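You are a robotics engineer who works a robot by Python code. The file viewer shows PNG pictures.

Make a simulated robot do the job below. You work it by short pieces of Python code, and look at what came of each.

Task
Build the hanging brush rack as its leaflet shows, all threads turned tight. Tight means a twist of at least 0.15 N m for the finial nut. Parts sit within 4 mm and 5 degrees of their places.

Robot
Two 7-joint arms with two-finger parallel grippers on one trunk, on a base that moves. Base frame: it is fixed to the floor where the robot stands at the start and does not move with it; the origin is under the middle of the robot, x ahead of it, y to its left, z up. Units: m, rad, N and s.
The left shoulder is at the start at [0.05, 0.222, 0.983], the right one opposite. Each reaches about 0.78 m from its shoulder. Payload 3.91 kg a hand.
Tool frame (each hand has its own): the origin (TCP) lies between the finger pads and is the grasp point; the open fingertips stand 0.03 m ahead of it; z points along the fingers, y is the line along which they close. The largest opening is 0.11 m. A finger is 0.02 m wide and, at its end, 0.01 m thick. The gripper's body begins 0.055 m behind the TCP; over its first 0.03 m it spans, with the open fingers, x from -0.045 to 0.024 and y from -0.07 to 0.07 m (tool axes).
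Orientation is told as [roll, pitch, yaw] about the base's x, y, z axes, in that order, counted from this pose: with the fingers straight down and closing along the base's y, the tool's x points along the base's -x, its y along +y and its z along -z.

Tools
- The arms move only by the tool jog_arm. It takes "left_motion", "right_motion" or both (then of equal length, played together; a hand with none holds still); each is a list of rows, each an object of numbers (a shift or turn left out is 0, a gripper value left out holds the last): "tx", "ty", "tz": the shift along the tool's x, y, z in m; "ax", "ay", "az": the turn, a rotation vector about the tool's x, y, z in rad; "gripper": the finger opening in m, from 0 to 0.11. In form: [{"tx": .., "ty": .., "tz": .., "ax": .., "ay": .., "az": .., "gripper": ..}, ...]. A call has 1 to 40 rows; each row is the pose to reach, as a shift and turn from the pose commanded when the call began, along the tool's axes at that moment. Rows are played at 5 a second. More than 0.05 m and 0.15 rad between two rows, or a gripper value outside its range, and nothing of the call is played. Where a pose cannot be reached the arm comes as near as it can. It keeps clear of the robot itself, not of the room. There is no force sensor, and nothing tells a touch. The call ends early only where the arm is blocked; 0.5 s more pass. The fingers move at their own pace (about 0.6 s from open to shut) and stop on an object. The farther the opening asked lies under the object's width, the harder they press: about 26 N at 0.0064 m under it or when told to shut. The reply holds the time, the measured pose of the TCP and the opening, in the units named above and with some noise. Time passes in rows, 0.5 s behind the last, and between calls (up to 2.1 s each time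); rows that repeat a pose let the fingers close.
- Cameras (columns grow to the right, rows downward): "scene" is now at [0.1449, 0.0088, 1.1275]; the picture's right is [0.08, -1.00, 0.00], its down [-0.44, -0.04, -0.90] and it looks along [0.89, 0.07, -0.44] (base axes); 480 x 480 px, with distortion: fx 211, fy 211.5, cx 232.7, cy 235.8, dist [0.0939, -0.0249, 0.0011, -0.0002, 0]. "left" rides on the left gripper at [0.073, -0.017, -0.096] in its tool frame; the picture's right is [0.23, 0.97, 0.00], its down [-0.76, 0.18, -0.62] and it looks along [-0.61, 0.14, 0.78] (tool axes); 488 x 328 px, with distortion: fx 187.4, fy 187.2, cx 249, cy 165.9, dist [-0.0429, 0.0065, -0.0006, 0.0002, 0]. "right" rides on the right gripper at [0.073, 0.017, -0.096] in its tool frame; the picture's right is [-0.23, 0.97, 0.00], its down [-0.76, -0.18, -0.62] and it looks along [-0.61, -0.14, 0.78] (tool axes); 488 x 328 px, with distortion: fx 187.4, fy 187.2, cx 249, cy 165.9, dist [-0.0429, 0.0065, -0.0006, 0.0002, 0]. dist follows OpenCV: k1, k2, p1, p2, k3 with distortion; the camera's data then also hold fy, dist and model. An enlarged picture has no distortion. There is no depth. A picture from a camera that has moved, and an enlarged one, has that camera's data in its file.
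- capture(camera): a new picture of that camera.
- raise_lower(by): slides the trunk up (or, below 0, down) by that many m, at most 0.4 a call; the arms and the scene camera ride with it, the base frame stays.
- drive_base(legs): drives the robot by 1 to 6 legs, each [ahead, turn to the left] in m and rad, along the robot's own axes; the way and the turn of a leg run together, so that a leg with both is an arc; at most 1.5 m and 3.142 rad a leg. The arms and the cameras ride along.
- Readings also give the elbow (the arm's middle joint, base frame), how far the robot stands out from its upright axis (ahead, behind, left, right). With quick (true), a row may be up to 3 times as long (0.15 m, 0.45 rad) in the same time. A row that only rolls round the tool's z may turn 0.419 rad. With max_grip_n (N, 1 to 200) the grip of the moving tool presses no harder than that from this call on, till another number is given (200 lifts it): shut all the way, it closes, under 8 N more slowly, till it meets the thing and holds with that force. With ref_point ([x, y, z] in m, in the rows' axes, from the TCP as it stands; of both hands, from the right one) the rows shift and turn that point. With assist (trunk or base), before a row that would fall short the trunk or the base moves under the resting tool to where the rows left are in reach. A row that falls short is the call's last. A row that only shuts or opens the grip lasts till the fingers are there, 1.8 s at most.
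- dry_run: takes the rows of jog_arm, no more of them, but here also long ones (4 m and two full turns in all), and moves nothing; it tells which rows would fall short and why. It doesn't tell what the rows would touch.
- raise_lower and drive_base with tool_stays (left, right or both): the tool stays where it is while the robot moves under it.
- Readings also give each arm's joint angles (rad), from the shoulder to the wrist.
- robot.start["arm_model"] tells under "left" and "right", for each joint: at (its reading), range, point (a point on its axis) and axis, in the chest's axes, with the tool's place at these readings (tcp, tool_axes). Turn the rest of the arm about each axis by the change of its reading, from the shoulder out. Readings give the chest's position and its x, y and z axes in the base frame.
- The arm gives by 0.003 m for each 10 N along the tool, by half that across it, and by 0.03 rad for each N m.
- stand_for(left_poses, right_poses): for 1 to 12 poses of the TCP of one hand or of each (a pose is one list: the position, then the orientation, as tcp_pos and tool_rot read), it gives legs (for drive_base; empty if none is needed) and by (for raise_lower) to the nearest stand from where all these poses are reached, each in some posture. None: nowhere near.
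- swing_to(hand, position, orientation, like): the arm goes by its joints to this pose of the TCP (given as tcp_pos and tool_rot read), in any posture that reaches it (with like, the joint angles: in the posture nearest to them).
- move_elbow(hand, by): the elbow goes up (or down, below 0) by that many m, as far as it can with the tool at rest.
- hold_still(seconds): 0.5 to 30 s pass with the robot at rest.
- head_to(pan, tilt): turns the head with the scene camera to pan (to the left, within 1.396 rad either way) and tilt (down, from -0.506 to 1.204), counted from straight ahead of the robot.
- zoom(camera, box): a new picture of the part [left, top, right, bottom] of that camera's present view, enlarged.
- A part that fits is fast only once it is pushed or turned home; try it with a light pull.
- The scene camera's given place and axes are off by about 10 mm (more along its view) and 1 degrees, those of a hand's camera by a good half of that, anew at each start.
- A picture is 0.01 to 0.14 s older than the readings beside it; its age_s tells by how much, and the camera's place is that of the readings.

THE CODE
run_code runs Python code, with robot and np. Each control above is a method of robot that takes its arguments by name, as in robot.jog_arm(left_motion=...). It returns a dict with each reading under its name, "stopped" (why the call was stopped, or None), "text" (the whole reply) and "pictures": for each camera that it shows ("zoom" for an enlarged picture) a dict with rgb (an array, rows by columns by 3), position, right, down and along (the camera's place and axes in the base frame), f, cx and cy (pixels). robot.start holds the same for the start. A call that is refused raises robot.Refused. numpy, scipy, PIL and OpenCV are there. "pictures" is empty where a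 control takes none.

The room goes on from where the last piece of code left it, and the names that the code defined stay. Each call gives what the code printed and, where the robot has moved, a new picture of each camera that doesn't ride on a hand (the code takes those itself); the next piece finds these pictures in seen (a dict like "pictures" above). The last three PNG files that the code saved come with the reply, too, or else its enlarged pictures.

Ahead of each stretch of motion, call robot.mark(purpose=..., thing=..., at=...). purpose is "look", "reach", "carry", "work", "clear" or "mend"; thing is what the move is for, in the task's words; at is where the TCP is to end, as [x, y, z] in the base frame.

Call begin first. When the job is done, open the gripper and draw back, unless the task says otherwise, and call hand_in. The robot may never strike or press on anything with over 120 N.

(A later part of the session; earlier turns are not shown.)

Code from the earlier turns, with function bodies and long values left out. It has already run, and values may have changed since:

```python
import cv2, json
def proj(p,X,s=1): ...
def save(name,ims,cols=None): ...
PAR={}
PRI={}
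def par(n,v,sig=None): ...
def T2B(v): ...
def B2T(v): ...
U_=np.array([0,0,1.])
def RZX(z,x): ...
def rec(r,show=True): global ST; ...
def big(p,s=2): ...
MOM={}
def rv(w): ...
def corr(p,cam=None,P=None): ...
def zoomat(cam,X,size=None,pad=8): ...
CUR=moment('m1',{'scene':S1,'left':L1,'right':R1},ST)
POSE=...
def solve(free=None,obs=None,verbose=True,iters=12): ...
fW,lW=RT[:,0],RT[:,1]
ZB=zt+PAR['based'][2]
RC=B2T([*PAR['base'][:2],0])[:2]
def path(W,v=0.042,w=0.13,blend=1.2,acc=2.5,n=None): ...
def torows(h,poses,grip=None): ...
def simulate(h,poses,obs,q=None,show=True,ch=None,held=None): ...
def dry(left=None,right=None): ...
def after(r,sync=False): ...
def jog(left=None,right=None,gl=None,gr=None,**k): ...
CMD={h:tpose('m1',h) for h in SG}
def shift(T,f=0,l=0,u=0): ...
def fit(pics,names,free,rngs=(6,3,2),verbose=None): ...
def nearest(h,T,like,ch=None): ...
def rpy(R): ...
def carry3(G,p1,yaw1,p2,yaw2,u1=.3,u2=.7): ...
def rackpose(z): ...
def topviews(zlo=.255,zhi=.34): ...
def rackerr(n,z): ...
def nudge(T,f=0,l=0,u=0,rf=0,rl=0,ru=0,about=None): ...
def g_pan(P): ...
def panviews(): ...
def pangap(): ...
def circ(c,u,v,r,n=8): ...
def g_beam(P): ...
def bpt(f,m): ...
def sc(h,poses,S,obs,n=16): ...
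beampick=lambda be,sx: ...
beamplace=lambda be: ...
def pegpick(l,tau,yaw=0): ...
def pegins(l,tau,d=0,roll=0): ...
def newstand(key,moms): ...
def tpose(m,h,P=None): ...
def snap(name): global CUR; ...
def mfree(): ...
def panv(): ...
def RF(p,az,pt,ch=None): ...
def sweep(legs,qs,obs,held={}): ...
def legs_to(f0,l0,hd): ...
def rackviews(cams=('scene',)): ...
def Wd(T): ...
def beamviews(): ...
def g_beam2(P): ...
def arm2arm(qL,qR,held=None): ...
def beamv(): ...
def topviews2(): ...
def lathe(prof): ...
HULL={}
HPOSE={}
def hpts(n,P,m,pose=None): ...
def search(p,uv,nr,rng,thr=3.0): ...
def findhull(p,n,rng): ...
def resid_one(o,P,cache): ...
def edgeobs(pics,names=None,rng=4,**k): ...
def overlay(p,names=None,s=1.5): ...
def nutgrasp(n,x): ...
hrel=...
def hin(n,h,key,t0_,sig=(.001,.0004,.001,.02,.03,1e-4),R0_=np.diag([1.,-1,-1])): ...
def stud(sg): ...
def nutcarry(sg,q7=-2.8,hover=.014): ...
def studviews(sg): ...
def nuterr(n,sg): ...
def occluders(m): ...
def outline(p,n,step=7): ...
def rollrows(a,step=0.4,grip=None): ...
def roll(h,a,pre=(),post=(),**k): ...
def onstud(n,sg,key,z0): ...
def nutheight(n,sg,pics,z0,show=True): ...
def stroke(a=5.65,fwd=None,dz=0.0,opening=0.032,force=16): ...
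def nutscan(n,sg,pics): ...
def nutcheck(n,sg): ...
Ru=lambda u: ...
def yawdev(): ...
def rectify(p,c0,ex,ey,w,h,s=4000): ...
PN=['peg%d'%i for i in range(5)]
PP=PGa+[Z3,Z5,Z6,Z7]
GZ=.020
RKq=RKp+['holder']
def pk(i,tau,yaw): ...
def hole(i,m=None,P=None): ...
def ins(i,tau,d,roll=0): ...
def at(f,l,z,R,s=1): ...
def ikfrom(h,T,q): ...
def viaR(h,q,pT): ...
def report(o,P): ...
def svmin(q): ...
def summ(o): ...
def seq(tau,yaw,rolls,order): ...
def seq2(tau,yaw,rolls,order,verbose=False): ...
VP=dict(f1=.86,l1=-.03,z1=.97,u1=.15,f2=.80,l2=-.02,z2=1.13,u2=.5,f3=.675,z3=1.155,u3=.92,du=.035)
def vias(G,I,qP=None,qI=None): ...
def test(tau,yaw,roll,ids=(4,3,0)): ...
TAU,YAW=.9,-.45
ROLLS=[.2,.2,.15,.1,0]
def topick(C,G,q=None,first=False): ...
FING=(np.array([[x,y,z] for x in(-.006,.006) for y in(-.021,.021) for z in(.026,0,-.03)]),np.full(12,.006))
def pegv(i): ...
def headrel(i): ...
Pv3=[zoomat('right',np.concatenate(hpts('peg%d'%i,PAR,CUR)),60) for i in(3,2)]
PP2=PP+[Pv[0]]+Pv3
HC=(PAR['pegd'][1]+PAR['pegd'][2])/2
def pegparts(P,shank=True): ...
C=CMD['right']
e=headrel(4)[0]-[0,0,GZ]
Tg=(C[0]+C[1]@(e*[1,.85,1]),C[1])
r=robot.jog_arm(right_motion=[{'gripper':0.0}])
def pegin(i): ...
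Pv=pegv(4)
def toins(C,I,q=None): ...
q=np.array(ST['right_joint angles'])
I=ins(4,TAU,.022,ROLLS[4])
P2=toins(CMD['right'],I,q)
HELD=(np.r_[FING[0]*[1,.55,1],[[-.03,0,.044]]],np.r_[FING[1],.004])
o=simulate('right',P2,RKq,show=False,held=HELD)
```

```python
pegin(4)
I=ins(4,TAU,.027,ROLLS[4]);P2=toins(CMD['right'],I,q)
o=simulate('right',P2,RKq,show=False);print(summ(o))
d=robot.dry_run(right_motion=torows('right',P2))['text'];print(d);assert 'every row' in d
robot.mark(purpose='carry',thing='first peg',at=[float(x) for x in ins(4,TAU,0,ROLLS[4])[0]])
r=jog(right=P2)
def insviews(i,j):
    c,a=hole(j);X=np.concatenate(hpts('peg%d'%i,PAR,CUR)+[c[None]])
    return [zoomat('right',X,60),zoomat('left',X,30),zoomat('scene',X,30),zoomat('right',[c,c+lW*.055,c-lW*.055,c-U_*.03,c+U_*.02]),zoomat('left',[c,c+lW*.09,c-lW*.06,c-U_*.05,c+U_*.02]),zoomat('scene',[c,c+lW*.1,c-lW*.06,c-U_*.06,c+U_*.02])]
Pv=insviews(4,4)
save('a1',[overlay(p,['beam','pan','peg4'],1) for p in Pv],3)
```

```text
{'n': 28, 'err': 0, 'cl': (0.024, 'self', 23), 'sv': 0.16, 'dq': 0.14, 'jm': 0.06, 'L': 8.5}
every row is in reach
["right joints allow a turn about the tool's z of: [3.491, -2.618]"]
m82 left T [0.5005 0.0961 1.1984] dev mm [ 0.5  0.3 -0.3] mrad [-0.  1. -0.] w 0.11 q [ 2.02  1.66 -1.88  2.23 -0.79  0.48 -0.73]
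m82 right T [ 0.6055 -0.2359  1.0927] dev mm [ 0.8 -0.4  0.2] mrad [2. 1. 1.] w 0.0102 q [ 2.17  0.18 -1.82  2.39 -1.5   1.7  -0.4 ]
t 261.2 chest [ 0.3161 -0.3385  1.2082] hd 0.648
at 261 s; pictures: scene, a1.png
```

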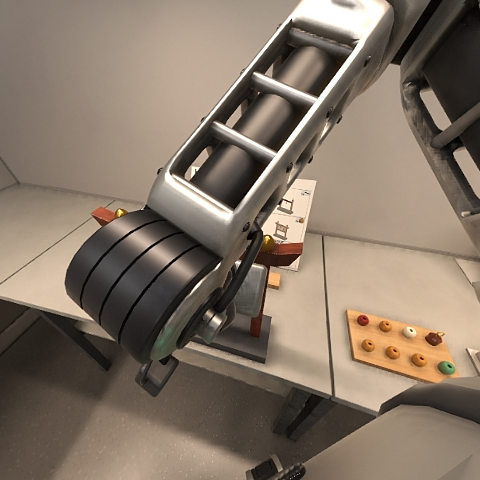

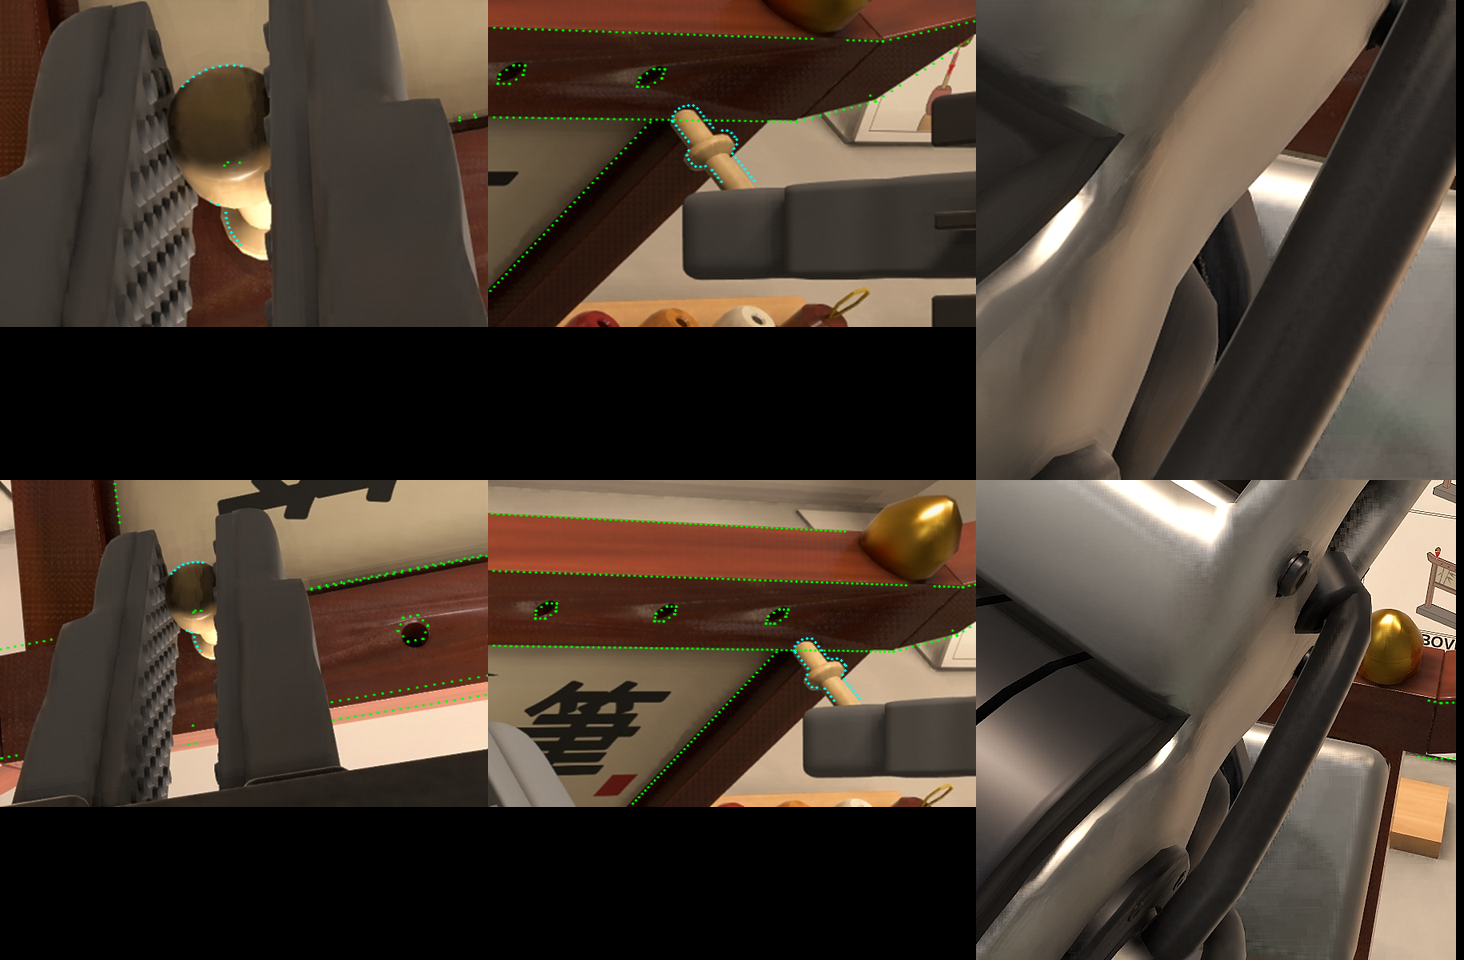

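```python
def insviews(i,j):
    c,a=hole(j);X=np.concatenate(hpts('peg%d'%i,PAR,CUR)+[c[None]])
    return [zoomat('right',X,60),zoomat('left',X,20,pad=4),zoomat('right',[c,c+lW*.055,c-lW*.055,c-U_*.03,c+U_*.02]),zoomat('left',[c,c+lW*.09,c-lW*.06,c-U_*.05,c+U_*.02]),zoomat('right',[c+lW*.045],50),zoomat('right',[c-lW*.045],70)]
def pegerr(i,j):
    t,R=HPOSE['peg%d'%i](PAR,CUR);c,a=hole(j);tip=t-R[:,2]*PAR['pegd'][7]
    print('tip-hole mm',(B2T(tip-c)*1e3).round(2),'collar',(B2T(t-c)*1e3).round(2),'axis dev mrad (l,u)',(B2T(-R[:,2]-a)[1:]*1e3).round(0),'hp',(PAR['hp%d'%i]*1e3).round(1));return B2T(tip-c)
Pv=insviews(4,4)
E=fit(Pv,['beam','pan','post1','peg4'],['hp4','pegd'],(10,6,4,2));e=pegerr(4,4)
print({k:(PAR[k]*1e3).round(1) for k in mfree()})
save('a1',[overlay(p,['beam','pan','post1','peg4'],1) for p in Pv],3)
```

```text
n 440 med|r| 0.33 outl 0.01
hp4 [ 0.0005 -0.     -0.0005  0.0163  0.0197] +- [0.0001 0.0001 0.0002 0.0045 0.0048]
pegd [0.006  0.0198 0.0307 0.0029 0.0055 0.002  0.003  0.0118] +- [0.0001 0.0005 0.0004 0.0001 0.0001 0.0002 0.0001 0.0002]
tip-hole mm [-13.42  -1.15  -0.62] collar [-25.22  -0.97  -0.48] axis dev mrad (l,u) [-15. -21.] hp [ 0.5 -0.  -0.5 16.3 19.7]
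{'m82left': array([-0. , -0.5,  0.1, -0.1,  0.6,  0.4]), 'm82right': array([ 0.1,  0.5, -0.4,  1.1, -1.1, -0.6]), 'm82scene': array([0., 0., 0., 0., 0., 0.]), 'mSB3': array([ 0.6,  1.2, -0.3,  1.6, -0.3,  1.6])}
at 261 s; pictures: a1.png
```

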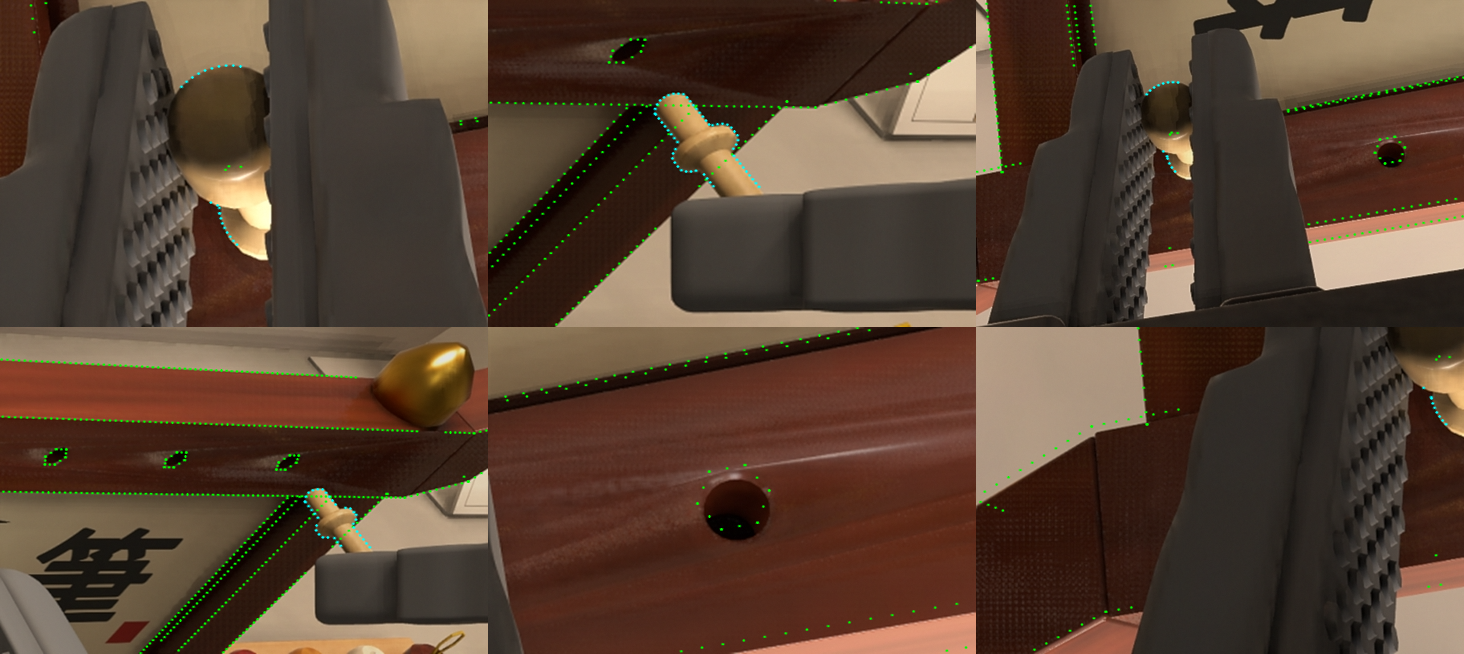

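```python
print(PRI[CUR+'right'],PRI[CUR+'left'],PRI['sBeam'],PAR['sBeam'])
def loosen():
    for c in('right','left'): PRI[CUR+c][1][:3]=.0015;PRI[CUR+c][1][3:]=.002
loosen()
E=fit(Pv,['beam','peg4'],['hp4'],(18,12,8,5,3));e=pegerr(4,4)
print({k:(PAR[k]*1e3).round(1) for k in mfree()})
save('a1',[overlay(p,['beam','peg4'],1.5) for p in Pv[1:5]],2)
```

```text
(array([0., 0., 0., 0., 0., 0.]), array([0.0005, 0.0005, 0.0005, 0.0008, 0.0008, 0.0008])) (array([0., 0., 0., 0., 0., 0.]), array([0.0005, 0.0005, 0.0005, 0.0008, 0.0008, 0.0008])) (array([0., 0., 0., 0., 0., 0.]), array([0.002, 0.002, 0.003, 0.01 , 0.03 , 0.01 ])) [ 0.0007  0.0001 -0.0008  0.0019 -0.0095  0.0009]
n 393 med|r| 0.44 outl 0.03
hp4 [-0.0001 -0.0003  0.0005  0.0089 -0.0068] +- [0.0001 0.0001 0.0002 0.0023 0.0024]
tip-hole mm [-13.37  -1.27  -0.9 ] collar [-25.17  -1.15  -1.08] axis dev mrad (l,u) [-10.   6.] hp [-0.1 -0.3  0.5  8.9 -6.8]
{'m82left': array([-0.1, -0.2, -0.5,  0.5, -3. ,  1.3]), 'm82right': array([ 0.1,  0.2, -1.3,  0.8, -1.2, -1.4]), 'm82scene': array([0., 0., 0., 0., 0., 0.]), 'mSB3': array([-0. ,  0.2, -0.2,  0.2, -0.9,  0.2])}
at 261 s; pictures: a1.png
```

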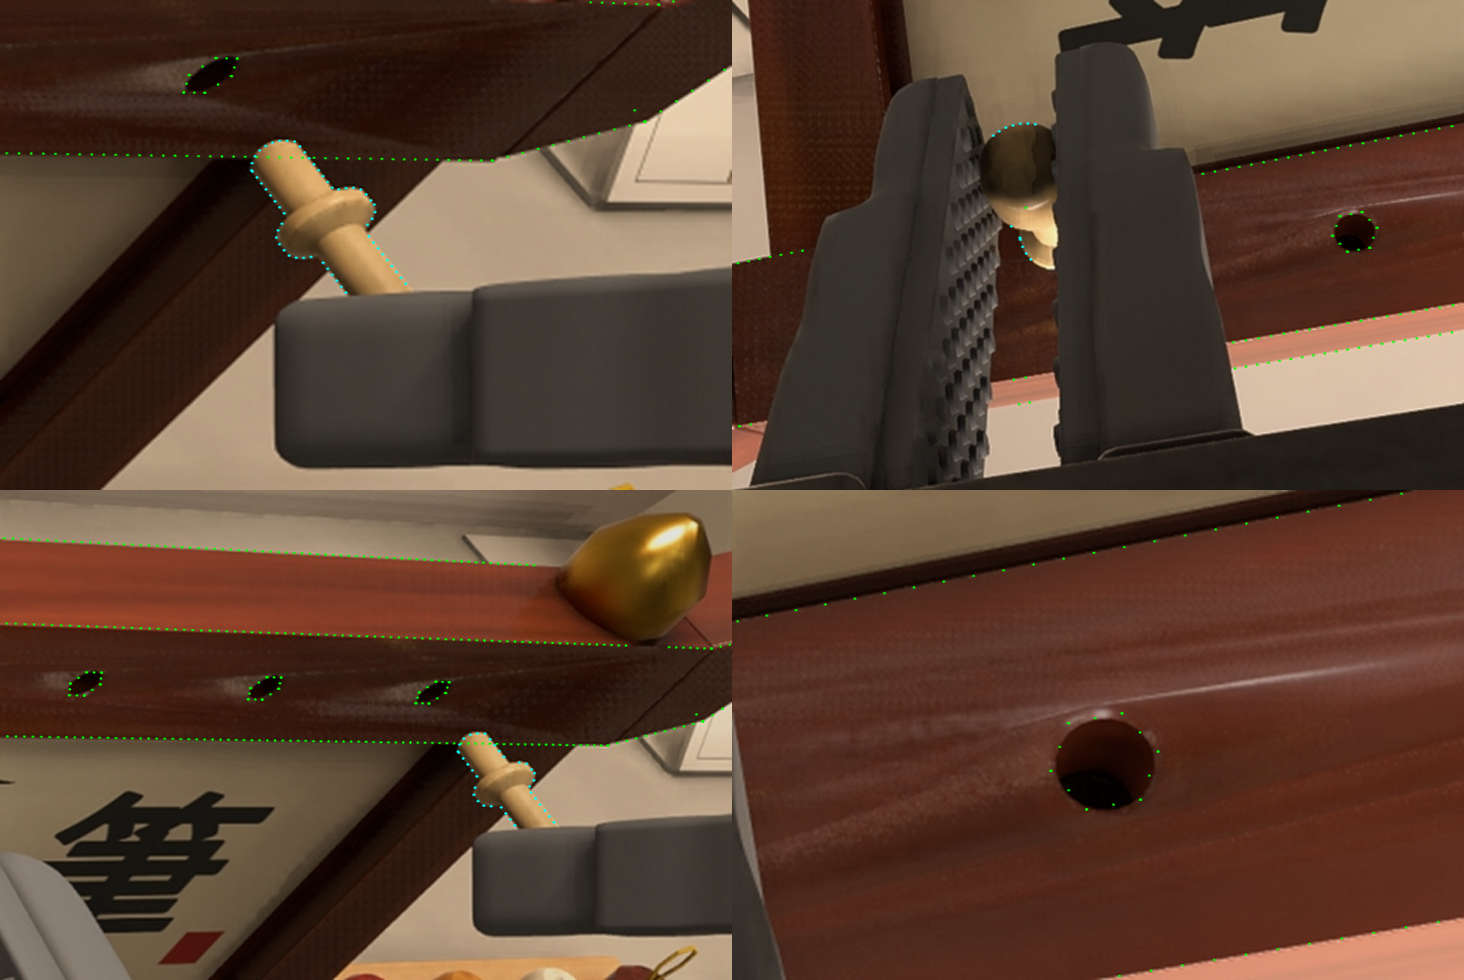

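```python
PRI['pegd']=(PAR['pegd'].copy(),np.full(8,1e-5))
def measure(i,j,rngs=(14,9,5,3),show=True):
    global Pv
    Pv=insviews(i,j);loosen();fit(Pv,['beam','peg%d'%i],['hp%d'%i],rngs,verbose=False);e=pegerr(i,j)
    if show: save('a1',[overlay(p,['beam','peg%d'%i],1) for p in Pv[1:5]],2)
    return e
C=CMD['right'];T1=shift(C,f=.004,l=.0012,u=.0009);T2=shift(T1,f=.004);T3=shift(T1,f=.0062)
r=jog(right=[T1,T2,T3])
e=measure(4,4)
```

```text
["right joints allow a turn about the tool's z of: [3.491, -2.443]"]
m83 left T [0.5005 0.0962 1.1986] dev mm [ 0.4  0.4 -0.2] mrad [-0.  1. -0.] w 0.11 q [ 2.03  1.66 -1.88  2.23 -0.79  0.48 -0.73]
m83 right T [ 0.6145 -0.2333  1.0936] dev mm [-0.4  1.   0.2] mrad [2. 1. 0.] w 0.0102 q [ 2.17  0.22 -1.83  2.38 -1.52  1.7  -0.44]
t 262.1 chest [ 0.316  -0.3384  1.2082] hd 0.648
tip-hole mm [-3.89  1.23  0.55] collar [-15.69   1.34   0.36] axis dev mrad (l,u) [-9.  6.] hp [-0.2 -0.3  0.6  8.  -6.7]
at 262 s; pictures: scene, a1.png
```

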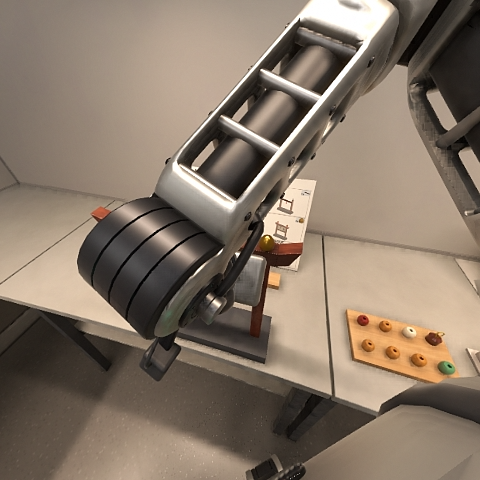

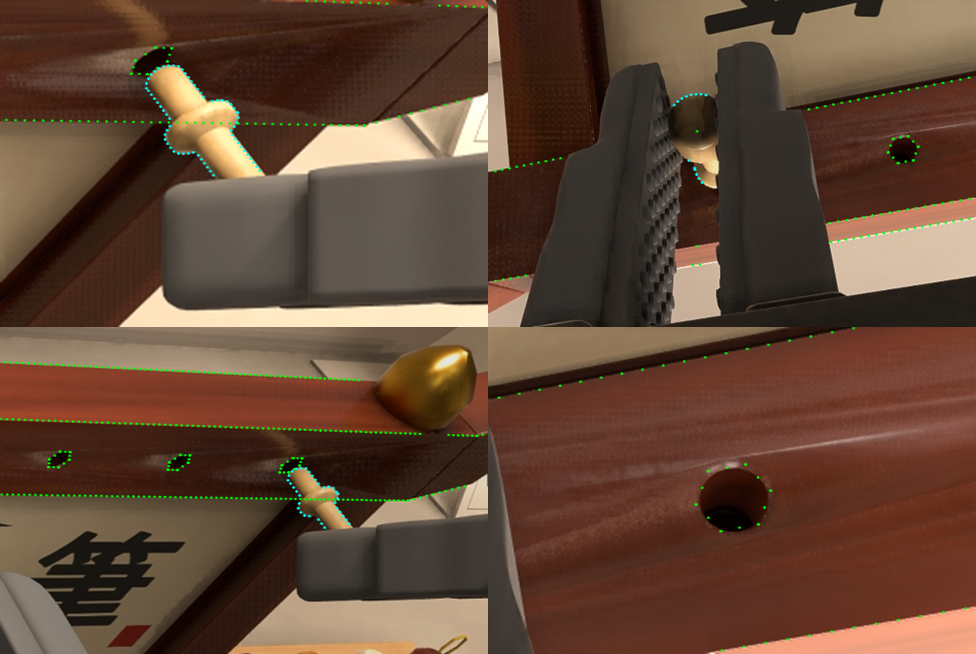

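```python
C=CMD['right'];T1=shift(C,f=.0014,l=-.0011,u=-.0005);T2=shift(T1,f=.0012)
r=jog(right=[T1,T2])
e=measure(4,4)
```

```text
["right joints allow a turn about the tool's z of: [3.491, -2.443]"]
m84 left T [0.5004 0.0962 1.1985] dev mm [ 0.3  0.4 -0.2] mrad [-0.  1. -0.] w 0.11 q [ 2.03  1.66 -1.88  2.23 -0.79  0.48 -0.73]
m84 right T [ 0.6166 -0.2346  1.0925] dev mm [-0.9  0.8 -0.4] mrad [2. 0. 1.] w 0.0102 q [ 2.17  0.22 -1.84  2.39 -1.53  1.7  -0.44]
t 262.8 chest [ 0.3159 -0.3384  1.2082] hd 0.648
tip-hole mm [-1.88  0.37 -0.5 ] collar [-13.68   0.5   -0.69] axis dev mrad (l,u) [-11.   7.] hp [-0.  -0.2  0.3  8.4 -6.7]
at 263 s; pictures: scene, a1.png
```

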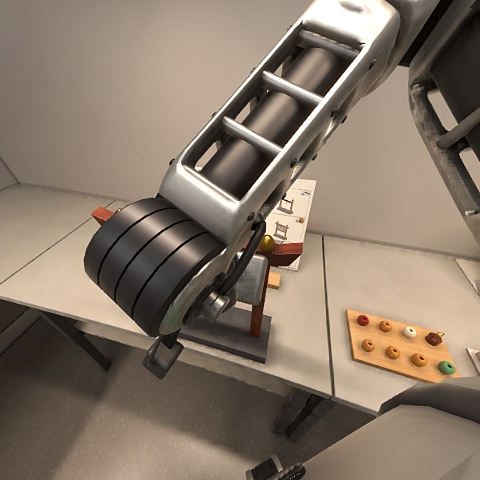

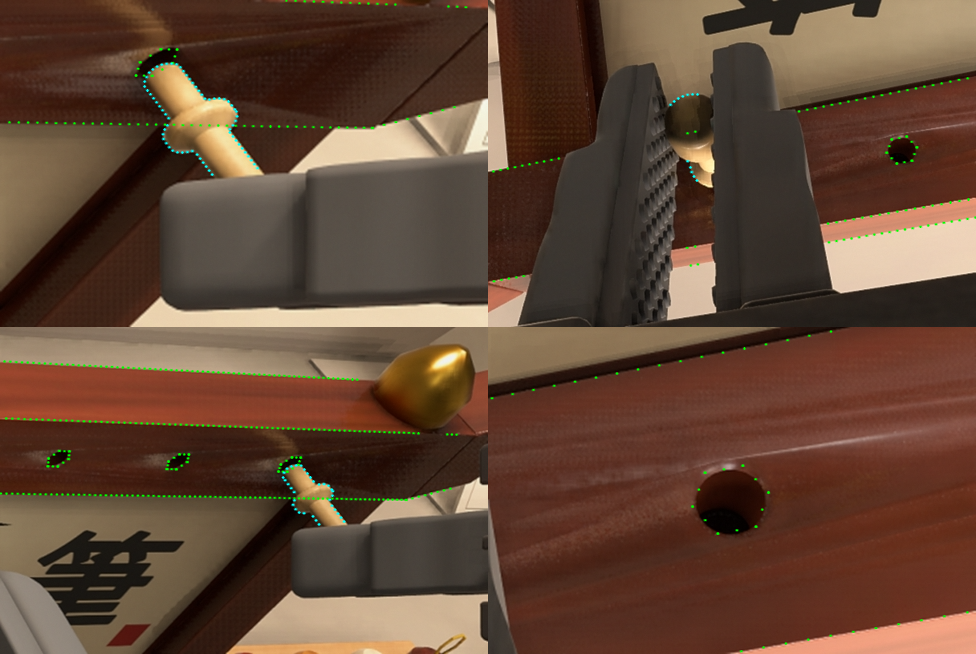

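```python
def rackmove(j):
    c=hole(j)[0];out=[]
    for h in('left','right'):
        tp,tR=tpose(CUR,h);rp,rR=MOM[CUR][h];out.append((B2T(rp+rR@(tR.T@(c-tp))-c)*1e3).round(1))
    print('hole as the readings see it, mm: left',out[0],'right',out[1])
rackmove(4)
robot.mark(purpose='work',thing='first peg',at=[float(x) for x in ins(4,TAU,0,ROLLS[4])[0]])
C=CMD['right'];T1=shift(C,f=.0012,l=-.0003,u=.00035);T2=shift(T1,f=.002);T3=shift(T1,f=.004)
r=jog(right=[T1,T2,T3])
e=measure(4,4);rackmove(4)
```

```text
hole as the readings see it, mm: left [ 0.4 -0.3 -0.2] right [ 0.3 -0.5  0.7]
["right joints allow a turn about the tool's z of: [3.491, -2.443]"]
m85 left T [0.5004 0.0962 1.1987] dev mm [ 0.3  0.4 -0.1] mrad [-0.  0.  0.] w 0.11 q [ 2.03  1.66 -1.88  2.23 -0.79  0.48 -0.73]
m85 right T [ 0.6227 -0.2348  1.0932] dev mm [ 0.   0.9 -0.1] mrad [3. 0. 1.] w 0.0102 q [ 2.17  0.25 -1.85  2.39 -1.54  1.69 -0.46]
t 263.7 chest [ 0.3159 -0.3385  1.2082] hd 0.648
tip-hole mm [ 1.32 -0.15  0.37] collar [-10.47  -0.07  -0.09] axis dev mrad (l,u) [-6. 30.] hp [  0.1  -0.2   0.3   3.5 -27.3]
hole as the readings see it, mm: left [ 3.3 -0.   0.1] right [3.1 0.  1.2]
at 264 s; pictures: scene, a1.png
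```

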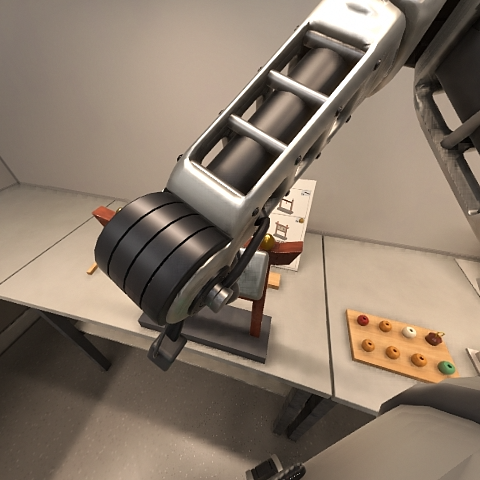

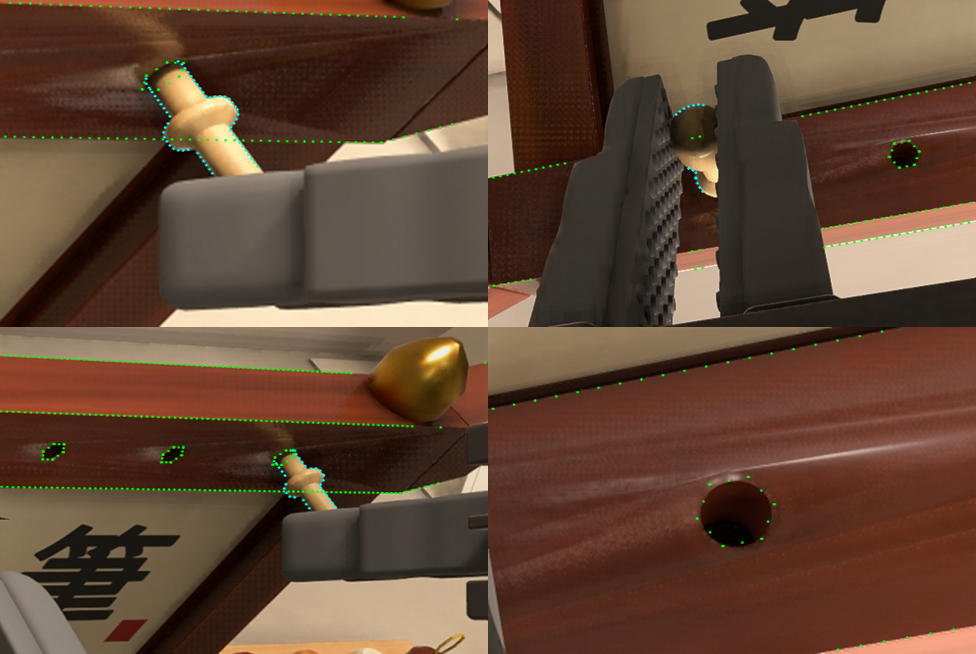

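```python
def flow(m0,m1,cam,X,w=15):
    p0,p1=MOM[m0]['pics'][cam],MOM[m1]['pics'][cam];uv=proj(corr(p0),X).astype(np.float32)
    g0,g1=[cv2.cvtColor(p['rgb'],cv2.COLOR_RGB2GRAY) for p in(p0,p1)]
    u1,st,er=cv2.calcOpticalFlowPyrLK(g0,g1,uv.reshape(-1,1,2),None,winSize=(w,w),maxLevel=0,criteria=(3,50,1e-4),minEigThreshold=1e-6)
    return uv,u1.reshape(-1,2)-uv
pts={'base FR top':[.63,-.315,.7937],'base FR bot':[.63,-.315,.76],'base RR top':[.734,-.315,.7937],'base FL top':[.63,.025,.7937],'base FL bot':[.63,.025,.76],'base RL top':[.734,.025,.7937],'postR foot':[.67,-.28,.797],'postR rail':[.67,-.28,.94],'nutR':[.682,-.28,1.11],'nutL':[.682,-.01,1.11],'hornL':[.682,.04,1.10],'holder end':[.85,-.315,.78],'leaflet':[1.04,-.38,1.03],'leafL':[1.04,.04,1.03]}
X=np.array([T2B(v) for v in pts.values()])
for cam in('scene','left'):
    for m0,m1 in(('m82','m84'),('m84','m85')):
        uv,d=flow(m0,m1,cam,X,11);print(cam,m0,m1);print('  ',{k:tuple(np.round(x,2).tolist()) for k,x in zip(pts,d)})
    p=corr(MOM['m84']['pics'][cam]);piv=T2B([.734,0,.76]);D=rv(lW*.003/.318);X2=(X-piv)@D.T+piv
    print('   if tipping',{k:tuple(np.round(x,2).tolist()) for k,x in list(zip(pts,proj(p,X2)-proj(p,X)))[:11]})
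A=[zoomat('scene',X[:3],70),zoomat('left',X[3:6],70)]
save('a1',[big(p,1.3) for p in A]+[MOM['m85']['pics']['left']['rgb']],3)
```

```text
scene m82 m84
   {'base FR top': (-0.019999999552965164, -0.03999999910593033), 'base FR bot': (-0.0, -0.05000000074505806), 'base RR top': (-0.009999999776482582, -0.009999999776482582), 'base FL top': (-68.08000183105469, 227.24000549316406), 'base FL bot': (-43.68000030517578, 307.54998779296875), 'base RL top': (-0.10000000149011612, -7.519999980926514), 'postR foot': (-0.07000000029802322, 0.009999999776482582), 'postR rail': (0.8100000023841858, -6.099999904632568), 'nutR': (0.20999999344348907, -0.07000000029802322), 'nutL': (10.880000114440918, 8.6899995803833), 'hornL': (-0.10000000149011612, 0.0), 'holder end': (-0.009999999776482582, 0.0), 'leaflet': (0.07000000029802322, -0.25999999046325684), 'leafL': (27.969999313354492, -28.719999313354492)}
scene m84 m85
   {'base FR top': (-0.07999999821186066, 0.009999999776482582), 'base FR bot': (-0.05000000074505806, 0.019999999552965164), 'base RR top': (-0.0, -0.03999999910593033), 'base FL top': (-7.329999923706055, -26.489999771118164), 'base FL bot': (0.18000000715255737, -3.130000114440918), 'base RL top': (6.739999771118164, -8.8100004196167), 'postR foot': (-0.019999999552965164, -0.20000000298023224), 'postR rail': (0.8600000143051147, -5.0), 'nutR': (0.5699999928474426, -1.1799999475479126), 'nutL': (7.78000020980835, -6.21999979019165), 'hornL': (0.8700000047683716, -0.800000011920929), 'holder end': (0.009999999776482582, -0.009999999776482582), 'leaflet': (-3.0799999237060547, 13.5600004196167), 'leafL': (-40.58000183105469, -16.059999465942383)}
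   if tipping {'base FR top': (0.06, -0.32), 'base FR bot': (0.04, -0.16), 'base RR top': (0.02, -0.11), 'base FL top': (-0.03, -0.3), 'base FL bot': (-0.1, -0.18), 'base RL top': (0.06, -0.09), 'postR foot': (0.04, -0.25), 'postR rail': (0.17, -0.88), 'nutR': (0.34, -1.54), 'nutL': (1.1, -1.2), 'hornL': (1.15, -1.14)}
left m82 m84
   {'base FR top': (0.009999999776482582, 0.05000000074505806), 'base FR bot': (0.3799999952316284, -0.10000000149011612), 'base RR top': (0.41999998688697815, 0.2199999988079071), 'base FL top': (0.4699999988079071, -0.7099999785423279), 'base FL bot': (5.139999866485596, -1.25), 'base RL top': (0.4000000059604645, 0.41999998688697815), 'postR foot': (-0.38999998569488525, -0.10000000149011612), 'postR rail': (0.0, -0.3499999940395355), 'nutR': (-0.25999999046325684, 0.23999999463558197), 'nutL': (-0.1599999964237213, 0.4300000071525574), 'hornL': (0.2800000011920929, 0.44999998807907104), 'holder end': (-0.2800000011920929, -0.1899999976158142), 'leaflet': (-81.55999755859375, -88.06999969482422), 'leafL': (-0.10999999940395355, -0.09000000357627869)}
left m84 m85
   {'base FR top': (-0.07000000029802322, 0.029999999329447746), 'base FR bot': (-0.6299999952316284, 0.20999999344348907), 'base RR top': (-0.5600000023841858, -0.3100000023841858), 'base FL top': (-1.7100000381469727, 0.7599999904632568), 'base FL bot': (-40.2599983215332, -0.6800000071525574), 'base RL top': (-0.8799999952316284, -0.8299999833106995), 'postR foot': (0.8199999928474426, 0.20000000298023224), 'postR rail': (-0.36000001430511475, 0.12999999523162842), 'nutR': (-0.46000000834465027, -1.350000023841858), 'nutL': (-0.11999999731779099, -2.200000047683716), 'hornL': (-0.8199999928474426, -1.5099999904632568), 'holder end': (0.3700000047683716, -0.3499999940395355), 'leaflet':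 (-7.46999979019165, 200.67999267578125), 'leafL': (0.18000000715255737, 0.36000001430511475)}
   if tipping {'base FR top': (0.11, -0.22), 'base FR bot': (0.14, -0.12), 'base RR top': (-0.04, -0.07), 'base FL top': (0.03, -0.24), 'base FL bot': (0.05, -0.13), 'base RL top': (-0.01, -0.08), 'postR foot': (0.04, -0.18), 'postR rail': (-0.16, -0.59), 'nutR': (-0.74, -1.11), 'nutL': (-0.44, -1.36), 'hornL': (-0.3, -1.37)}
at 264 s; pictures: a1.png
```

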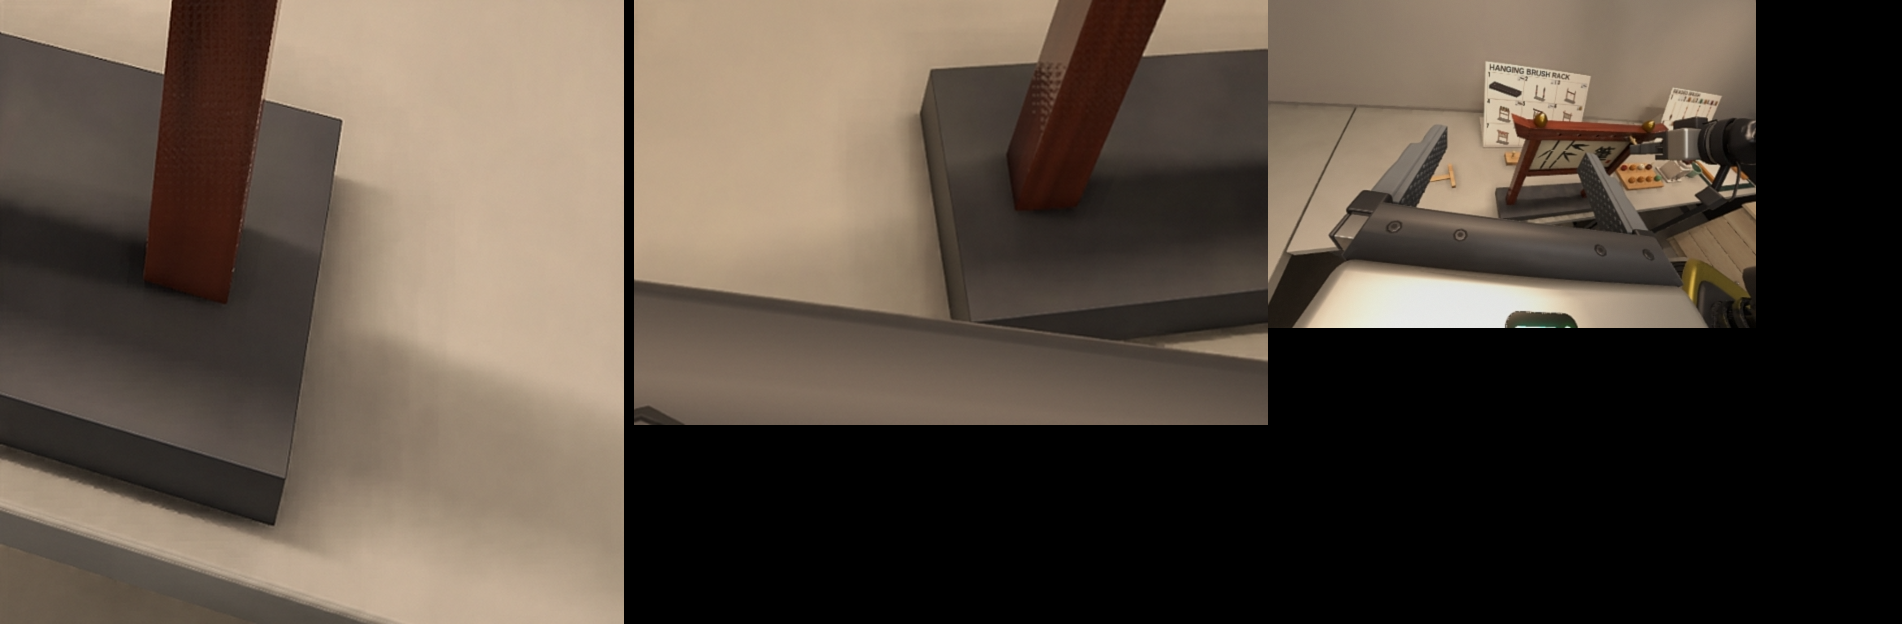

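```python
Zb0=A[0];BOXB=None
def baselift():
    p=zoomat('scene',X0b,70);out=[]
    def locate(p):
        E=edgeobs([p],['base'],5);return E
    g0,g1=[cv2.cvtColor(q['rgb'],cv2.COLOR_RGB2GRAY) for q in(Zb0,p)]
    c=corr(Zb0);u0=proj(c,X0b).astype(np.float32)
    off=np.array([p['cx']-Zb0['cx'],p['cy']-Zb0['cy']])
    u1,st,er=cv2.calcOpticalFlowPyrLK(g0,g1,u0.reshape(-1,1,2),(u0+off).astype(np.float32).reshape(-1,1,2),winSize=(41,41),maxLevel=1,criteria=(3,50,1e-4),flags=cv2.OPTFLOW_USE_INITIAL_FLOW,minEigThreshold=1e-7)
    d=u1.reshape(-1,2)-u0-off;s=np.linalg.norm(X0b[0]-c['position'])/c['f']*1e3
    print('base corners moved (mm in picture; front top, front bottom, rear top):',(d*s).round(2).tolist());return p
X0b=X[:3].copy()
C=CMD['right'];T1=shift(C,f=.002);T2=shift(C,f=.004)
r=jog(right=[T1,T2])
e=measure(4,4,(20,14,9,5,3));rackmove(4);_=baselift()
```

```text
["right joints allow a turn about the tool's z of: [3.491, -2.443]"]
m86 left T [0.4994 0.0964 1.1992] dev mm [-0.7  0.6  0.5] mrad [-1.  0.  1.] w 0.11 q [ 2.03  1.66 -1.87  2.23 -0.79  0.48 -0.73]
m86 right T [ 0.6262 -0.2349  1.0921] dev mm [-0.5  0.8 -1.2] mrad [ 2. -0.  0.] w 0.0102 q [ 2.18  0.25 -1.87  2.39 -1.54  1.68 -0.47]
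t 264.5 chest [ 0.3156 -0.3385  1.2077] hd 0.648
tip-hole mm [ 2.75 -0.1   0.22] collar [-9.04 -0.01 -0.44] axis dev mrad (l,u) [-7. 47.] hp [  0.1  -0.2   0.4   2.  -42.8]
hole as the readings see it, mm: left [ 4.4 -0.1  1.1] right [ 5.2 -0.1  0.8]
base corners moved (mm in picture; front top, front bottom, rear top): [[-0.17, -0.74], [-0.19, -0.77], [-0.2, -0.55]]
at 265 s; pictures: scene, a1.png
```

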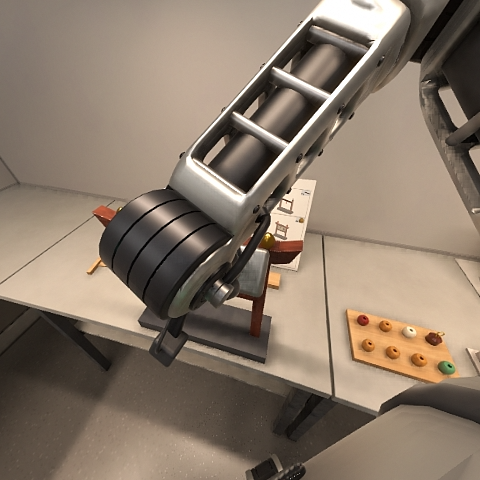

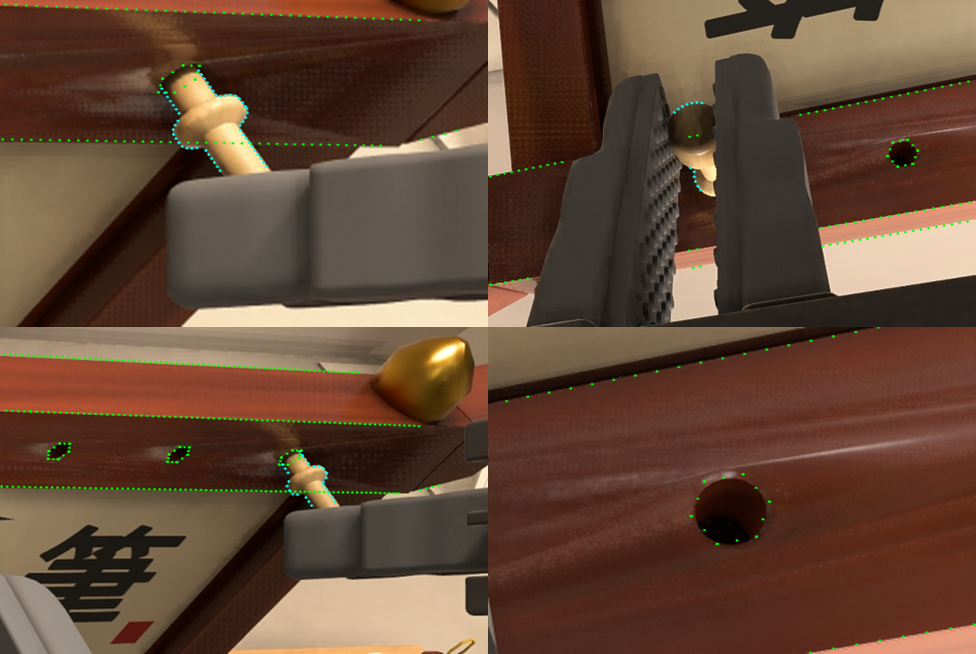

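```python
_beam0=POSE['beam']
def _beamsw(P,m):
    t,R=_beam0(P,m);k='sw'+m
    if k not in P: return t,R
    s=P[k];piv=T2B([RC[0],RC[1],ZB]);D=rv(lW*s[0]+U_*s[1]);return piv+D@(t-piv),D@R
POSE['beam']=_beamsw
def measure(i,j,rngs=(14,9,5,3),show=True,sw0=None):
    global Pv
    k='sw'+CUR
    if k not in PAR: par(k,[0,0],[.03,.004])
    if sw0 is not None: PAR[k][0]=sw0/.285
    for c in('right','left'): PRI[CUR+c][1][:3]=.001;PRI[CUR+c][1][3:]=.002
    Pv=insviews(i,j);fit(Pv,['beam','peg%d'%i],['hp%d'%i,k],rngs,verbose=False);e=pegerr(i,j)
    t,R=HPOSE['peg%d'%i](PAR,CUR);c,a=hole(j);d=t+R[:,2]*HC-c;d-=a*(d@a)
    print('sway mm',round(PAR[k][0]*285,1),'yaw mrad',round(PAR[k][1]*1e3,1),'head off axis (l,u)',(B2T(d)[1:]*1e3).round(2),'collar gap',round(float((c-t)@a*1e3),2))
    if show: save('a1',[overlay(p,['beam','peg%d'%i],1) for p in Pv[1:5]],2)
    return e
for c in('right','left'): PAR[CUR+c][:]=0
e=measure(4,4,sw0=.0048)
```

```text
tip-hole mm [ 2.58 -0.13  0.4 ] collar [-9.21 -0.09 -0.23] axis dev mrad (l,u) [-5. 64.] hp [  0.   -0.2   0.4   0.6 -47.1]
sway mm 5.7 yaw mrad 1.8 head off axis (l,u) [ 0.06 -1.99] collar gap 9.21
at 265 s; pictures: a1.png
```

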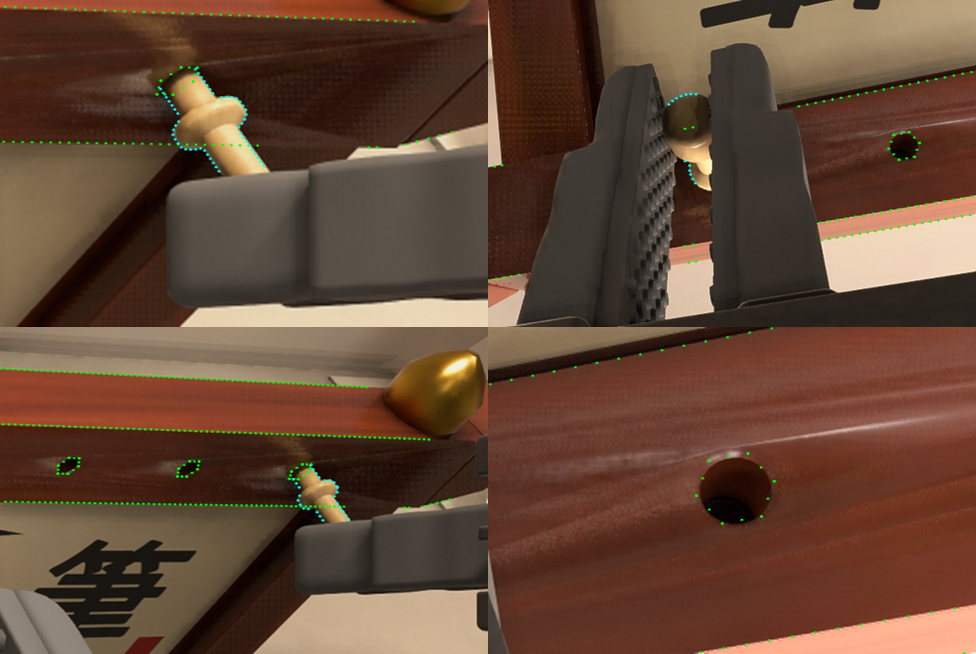

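```python
C=CMD['right'];T1=shift(C,u=.0008);T2=shift(C,u=.0014,f=.001)
r=jog(right=[T1,T2])
e=measure(4,4,(24,16,9,5,3),sw0=.004);_=baselift()
```

```text
["right joints allow a turn about the tool's z of: [3.491, -2.443]"]
m87 left T [0.4997 0.0963 1.1993] dev mm [-0.4  0.5  0.6] mrad [-1.  1.  0.] w 0.11 q [ 2.03  1.66 -1.87  2.23 -0.79  0.48 -0.73]
m87 right T [ 0.6265 -0.2356  1.0951] dev mm [-1.2  0.1  0.4] mrad [3. 5. 3.] w 0.0103 q [ 2.19  0.26 -1.86  2.39 -1.54  1.68 -0.48]
t 265.3 chest [ 0.3158 -0.3384  1.2077] hd 0.648
tip-hole mm [ 2.86 -0.17  0.42] collar [-8.94 -0.27  0.42] axis dev mrad (l,u) [ 8. 17.] hp [ -0.2  -0.3   0.6 -10.1   1.9]
sway mm 7.5 yaw mrad 1.0 head off axis (l,u) [-0.47 -0.16] collar gap 8.94
base corners moved (mm in picture; front top, front bottom, rear top): [[0.06, -0.25], [0.07, -0.24], [0.11, -0.27]]
at 265 s; pictures: scene, a1.png
```

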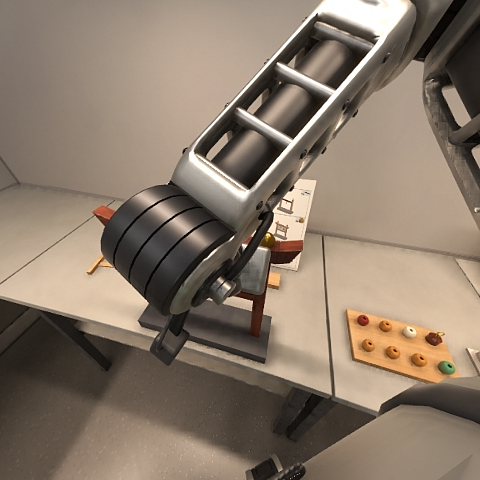

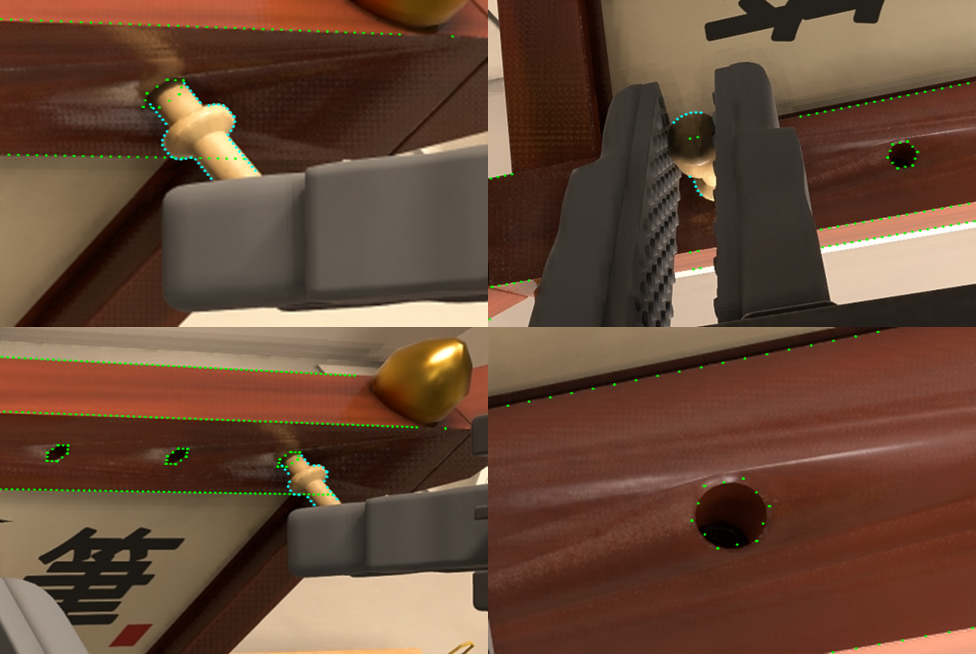

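```python
C=CMD['right'];T1=shift(C,f=.0015,l=.0001);T2=shift(C,f=.003,l=.0002)
r=jog(right=[T1,T2])
e=measure(4,4,(24,16,9,5,3),sw0=.007);rackmove(4);_=baselift()
```

```text
["right joints allow a turn about the tool's z of: [3.491, -2.443]"]
m88 left T [0.4996 0.0962 1.1994] dev mm [-0.5  0.3  0.6] mrad [-1.  0.  0.] w 0.11 q [ 2.03  1.66 -1.87  2.23 -0.79  0.48 -0.73]
m88 right T [ 0.6298 -0.2348  1.0949] dev mm [-0.9  0.7  0.3] mrad [ 2.  3. -2.] w 0.0102 q [ 2.19  0.27 -1.87  2.38 -1.54  1.68 -0.49]
t 266.2 chest [ 0.3157 -0.3385  1.2078] hd 0.648
tip-hole mm [ 4.71 -0.2   0.31] collar [-7.09 -0.2   0.61] axis dev mrad (l,u) [-2. -6.] hp [-0.3 -0.3  0.6 -6.2 29.6]
sway mm 8.3 yaw mrad 1.3 head off axis (l,u) [-0.15  0.61] collar gap 7.1
hole as the readings see it, mm: left [-2.3 -0.2  0.8] right [-1.2  0.3  0.6]
base corners moved (mm in picture; front top, front bottom, rear top): [[-0.03, -0.27], [-0.04, -0.21], [-0.03, -0.27]]
at 266 s; pictures: scene, a1.png
```

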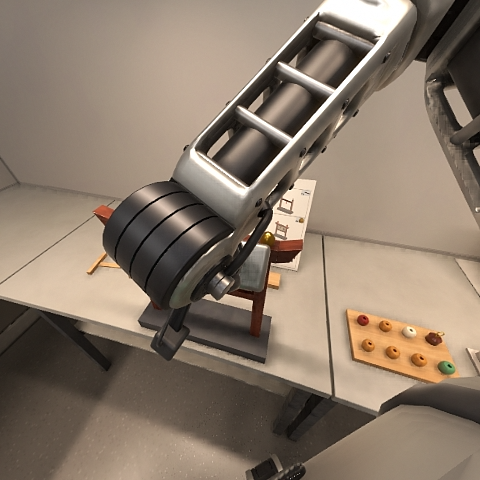

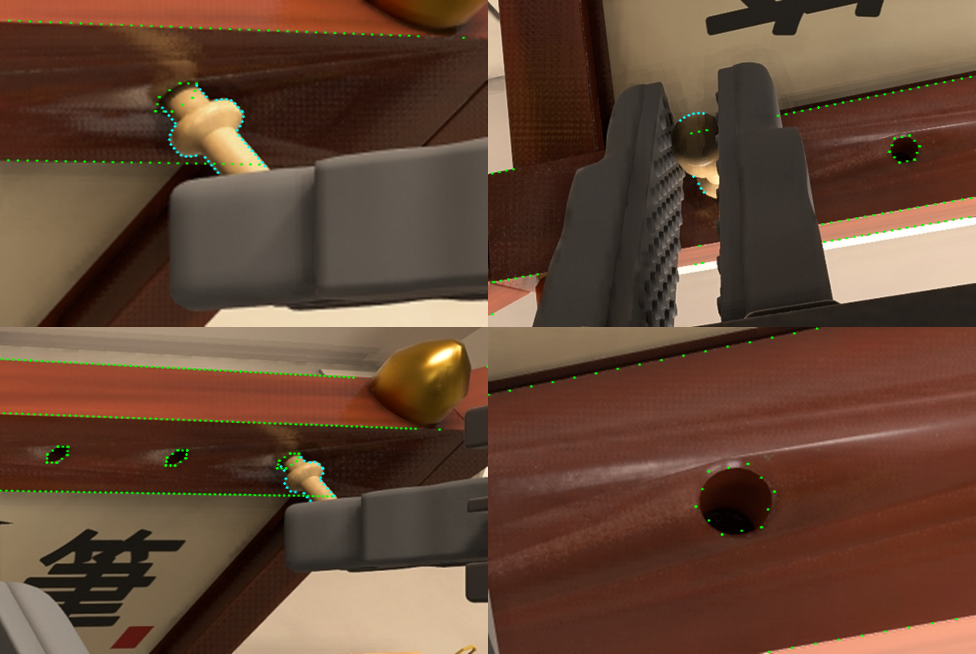

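```python
C=CMD['right'];r=jog(right=[shift(C,f=.005*k/3,u=-.0003*k/3) for k in(1,2,3)])
e=measure(4,4,(20,14,9,5,3),sw0=.008);rackmove(4);_=baselift()
```

```text
["right joints allow a turn about the tool's z of: [3.491, -2.443]"]
m89 left T [0.4989 0.0962 1.1994] dev mm [-1.2  0.3  0.7] mrad [ 0. -0. -1.] w 0.11 q [ 2.03  1.66 -1.87  2.23 -0.79  0.48 -0.73]
m89 right T [ 0.6332 -0.2357  1.095 ] dev mm [-2.5 -0.2  0.7] mrad [3. 3. 0.] w 0.0102 q [ 2.18  0.29 -1.88  2.38 -1.56  1.67 -0.5 ]
t 267.1 chest [ 0.3144 -0.339   1.2074] hd 0.648
tip-hole mm [ 5.96 -0.11  0.19] collar [-5.84 -0.12  0.5 ] axis dev mrad (l,u) [-1.  3.] hp [-0.2 -0.2  0.2 -6.5 30.2]
sway mm 11.2 yaw mrad 2.0 head off axis (l,u) [-0.09  0.24] collar gap 5.85
hole as the readings see it, mm: left [-2.8 -0.5  0.7] right [-2.3 -0.6  0.9]
base corners moved (mm in picture; front top, front bottom, rear top): [[-0.02, -0.53], [0.0, -0.43], [0.03, -0.41]]
at 267 s; pictures: scene, a1.png
```

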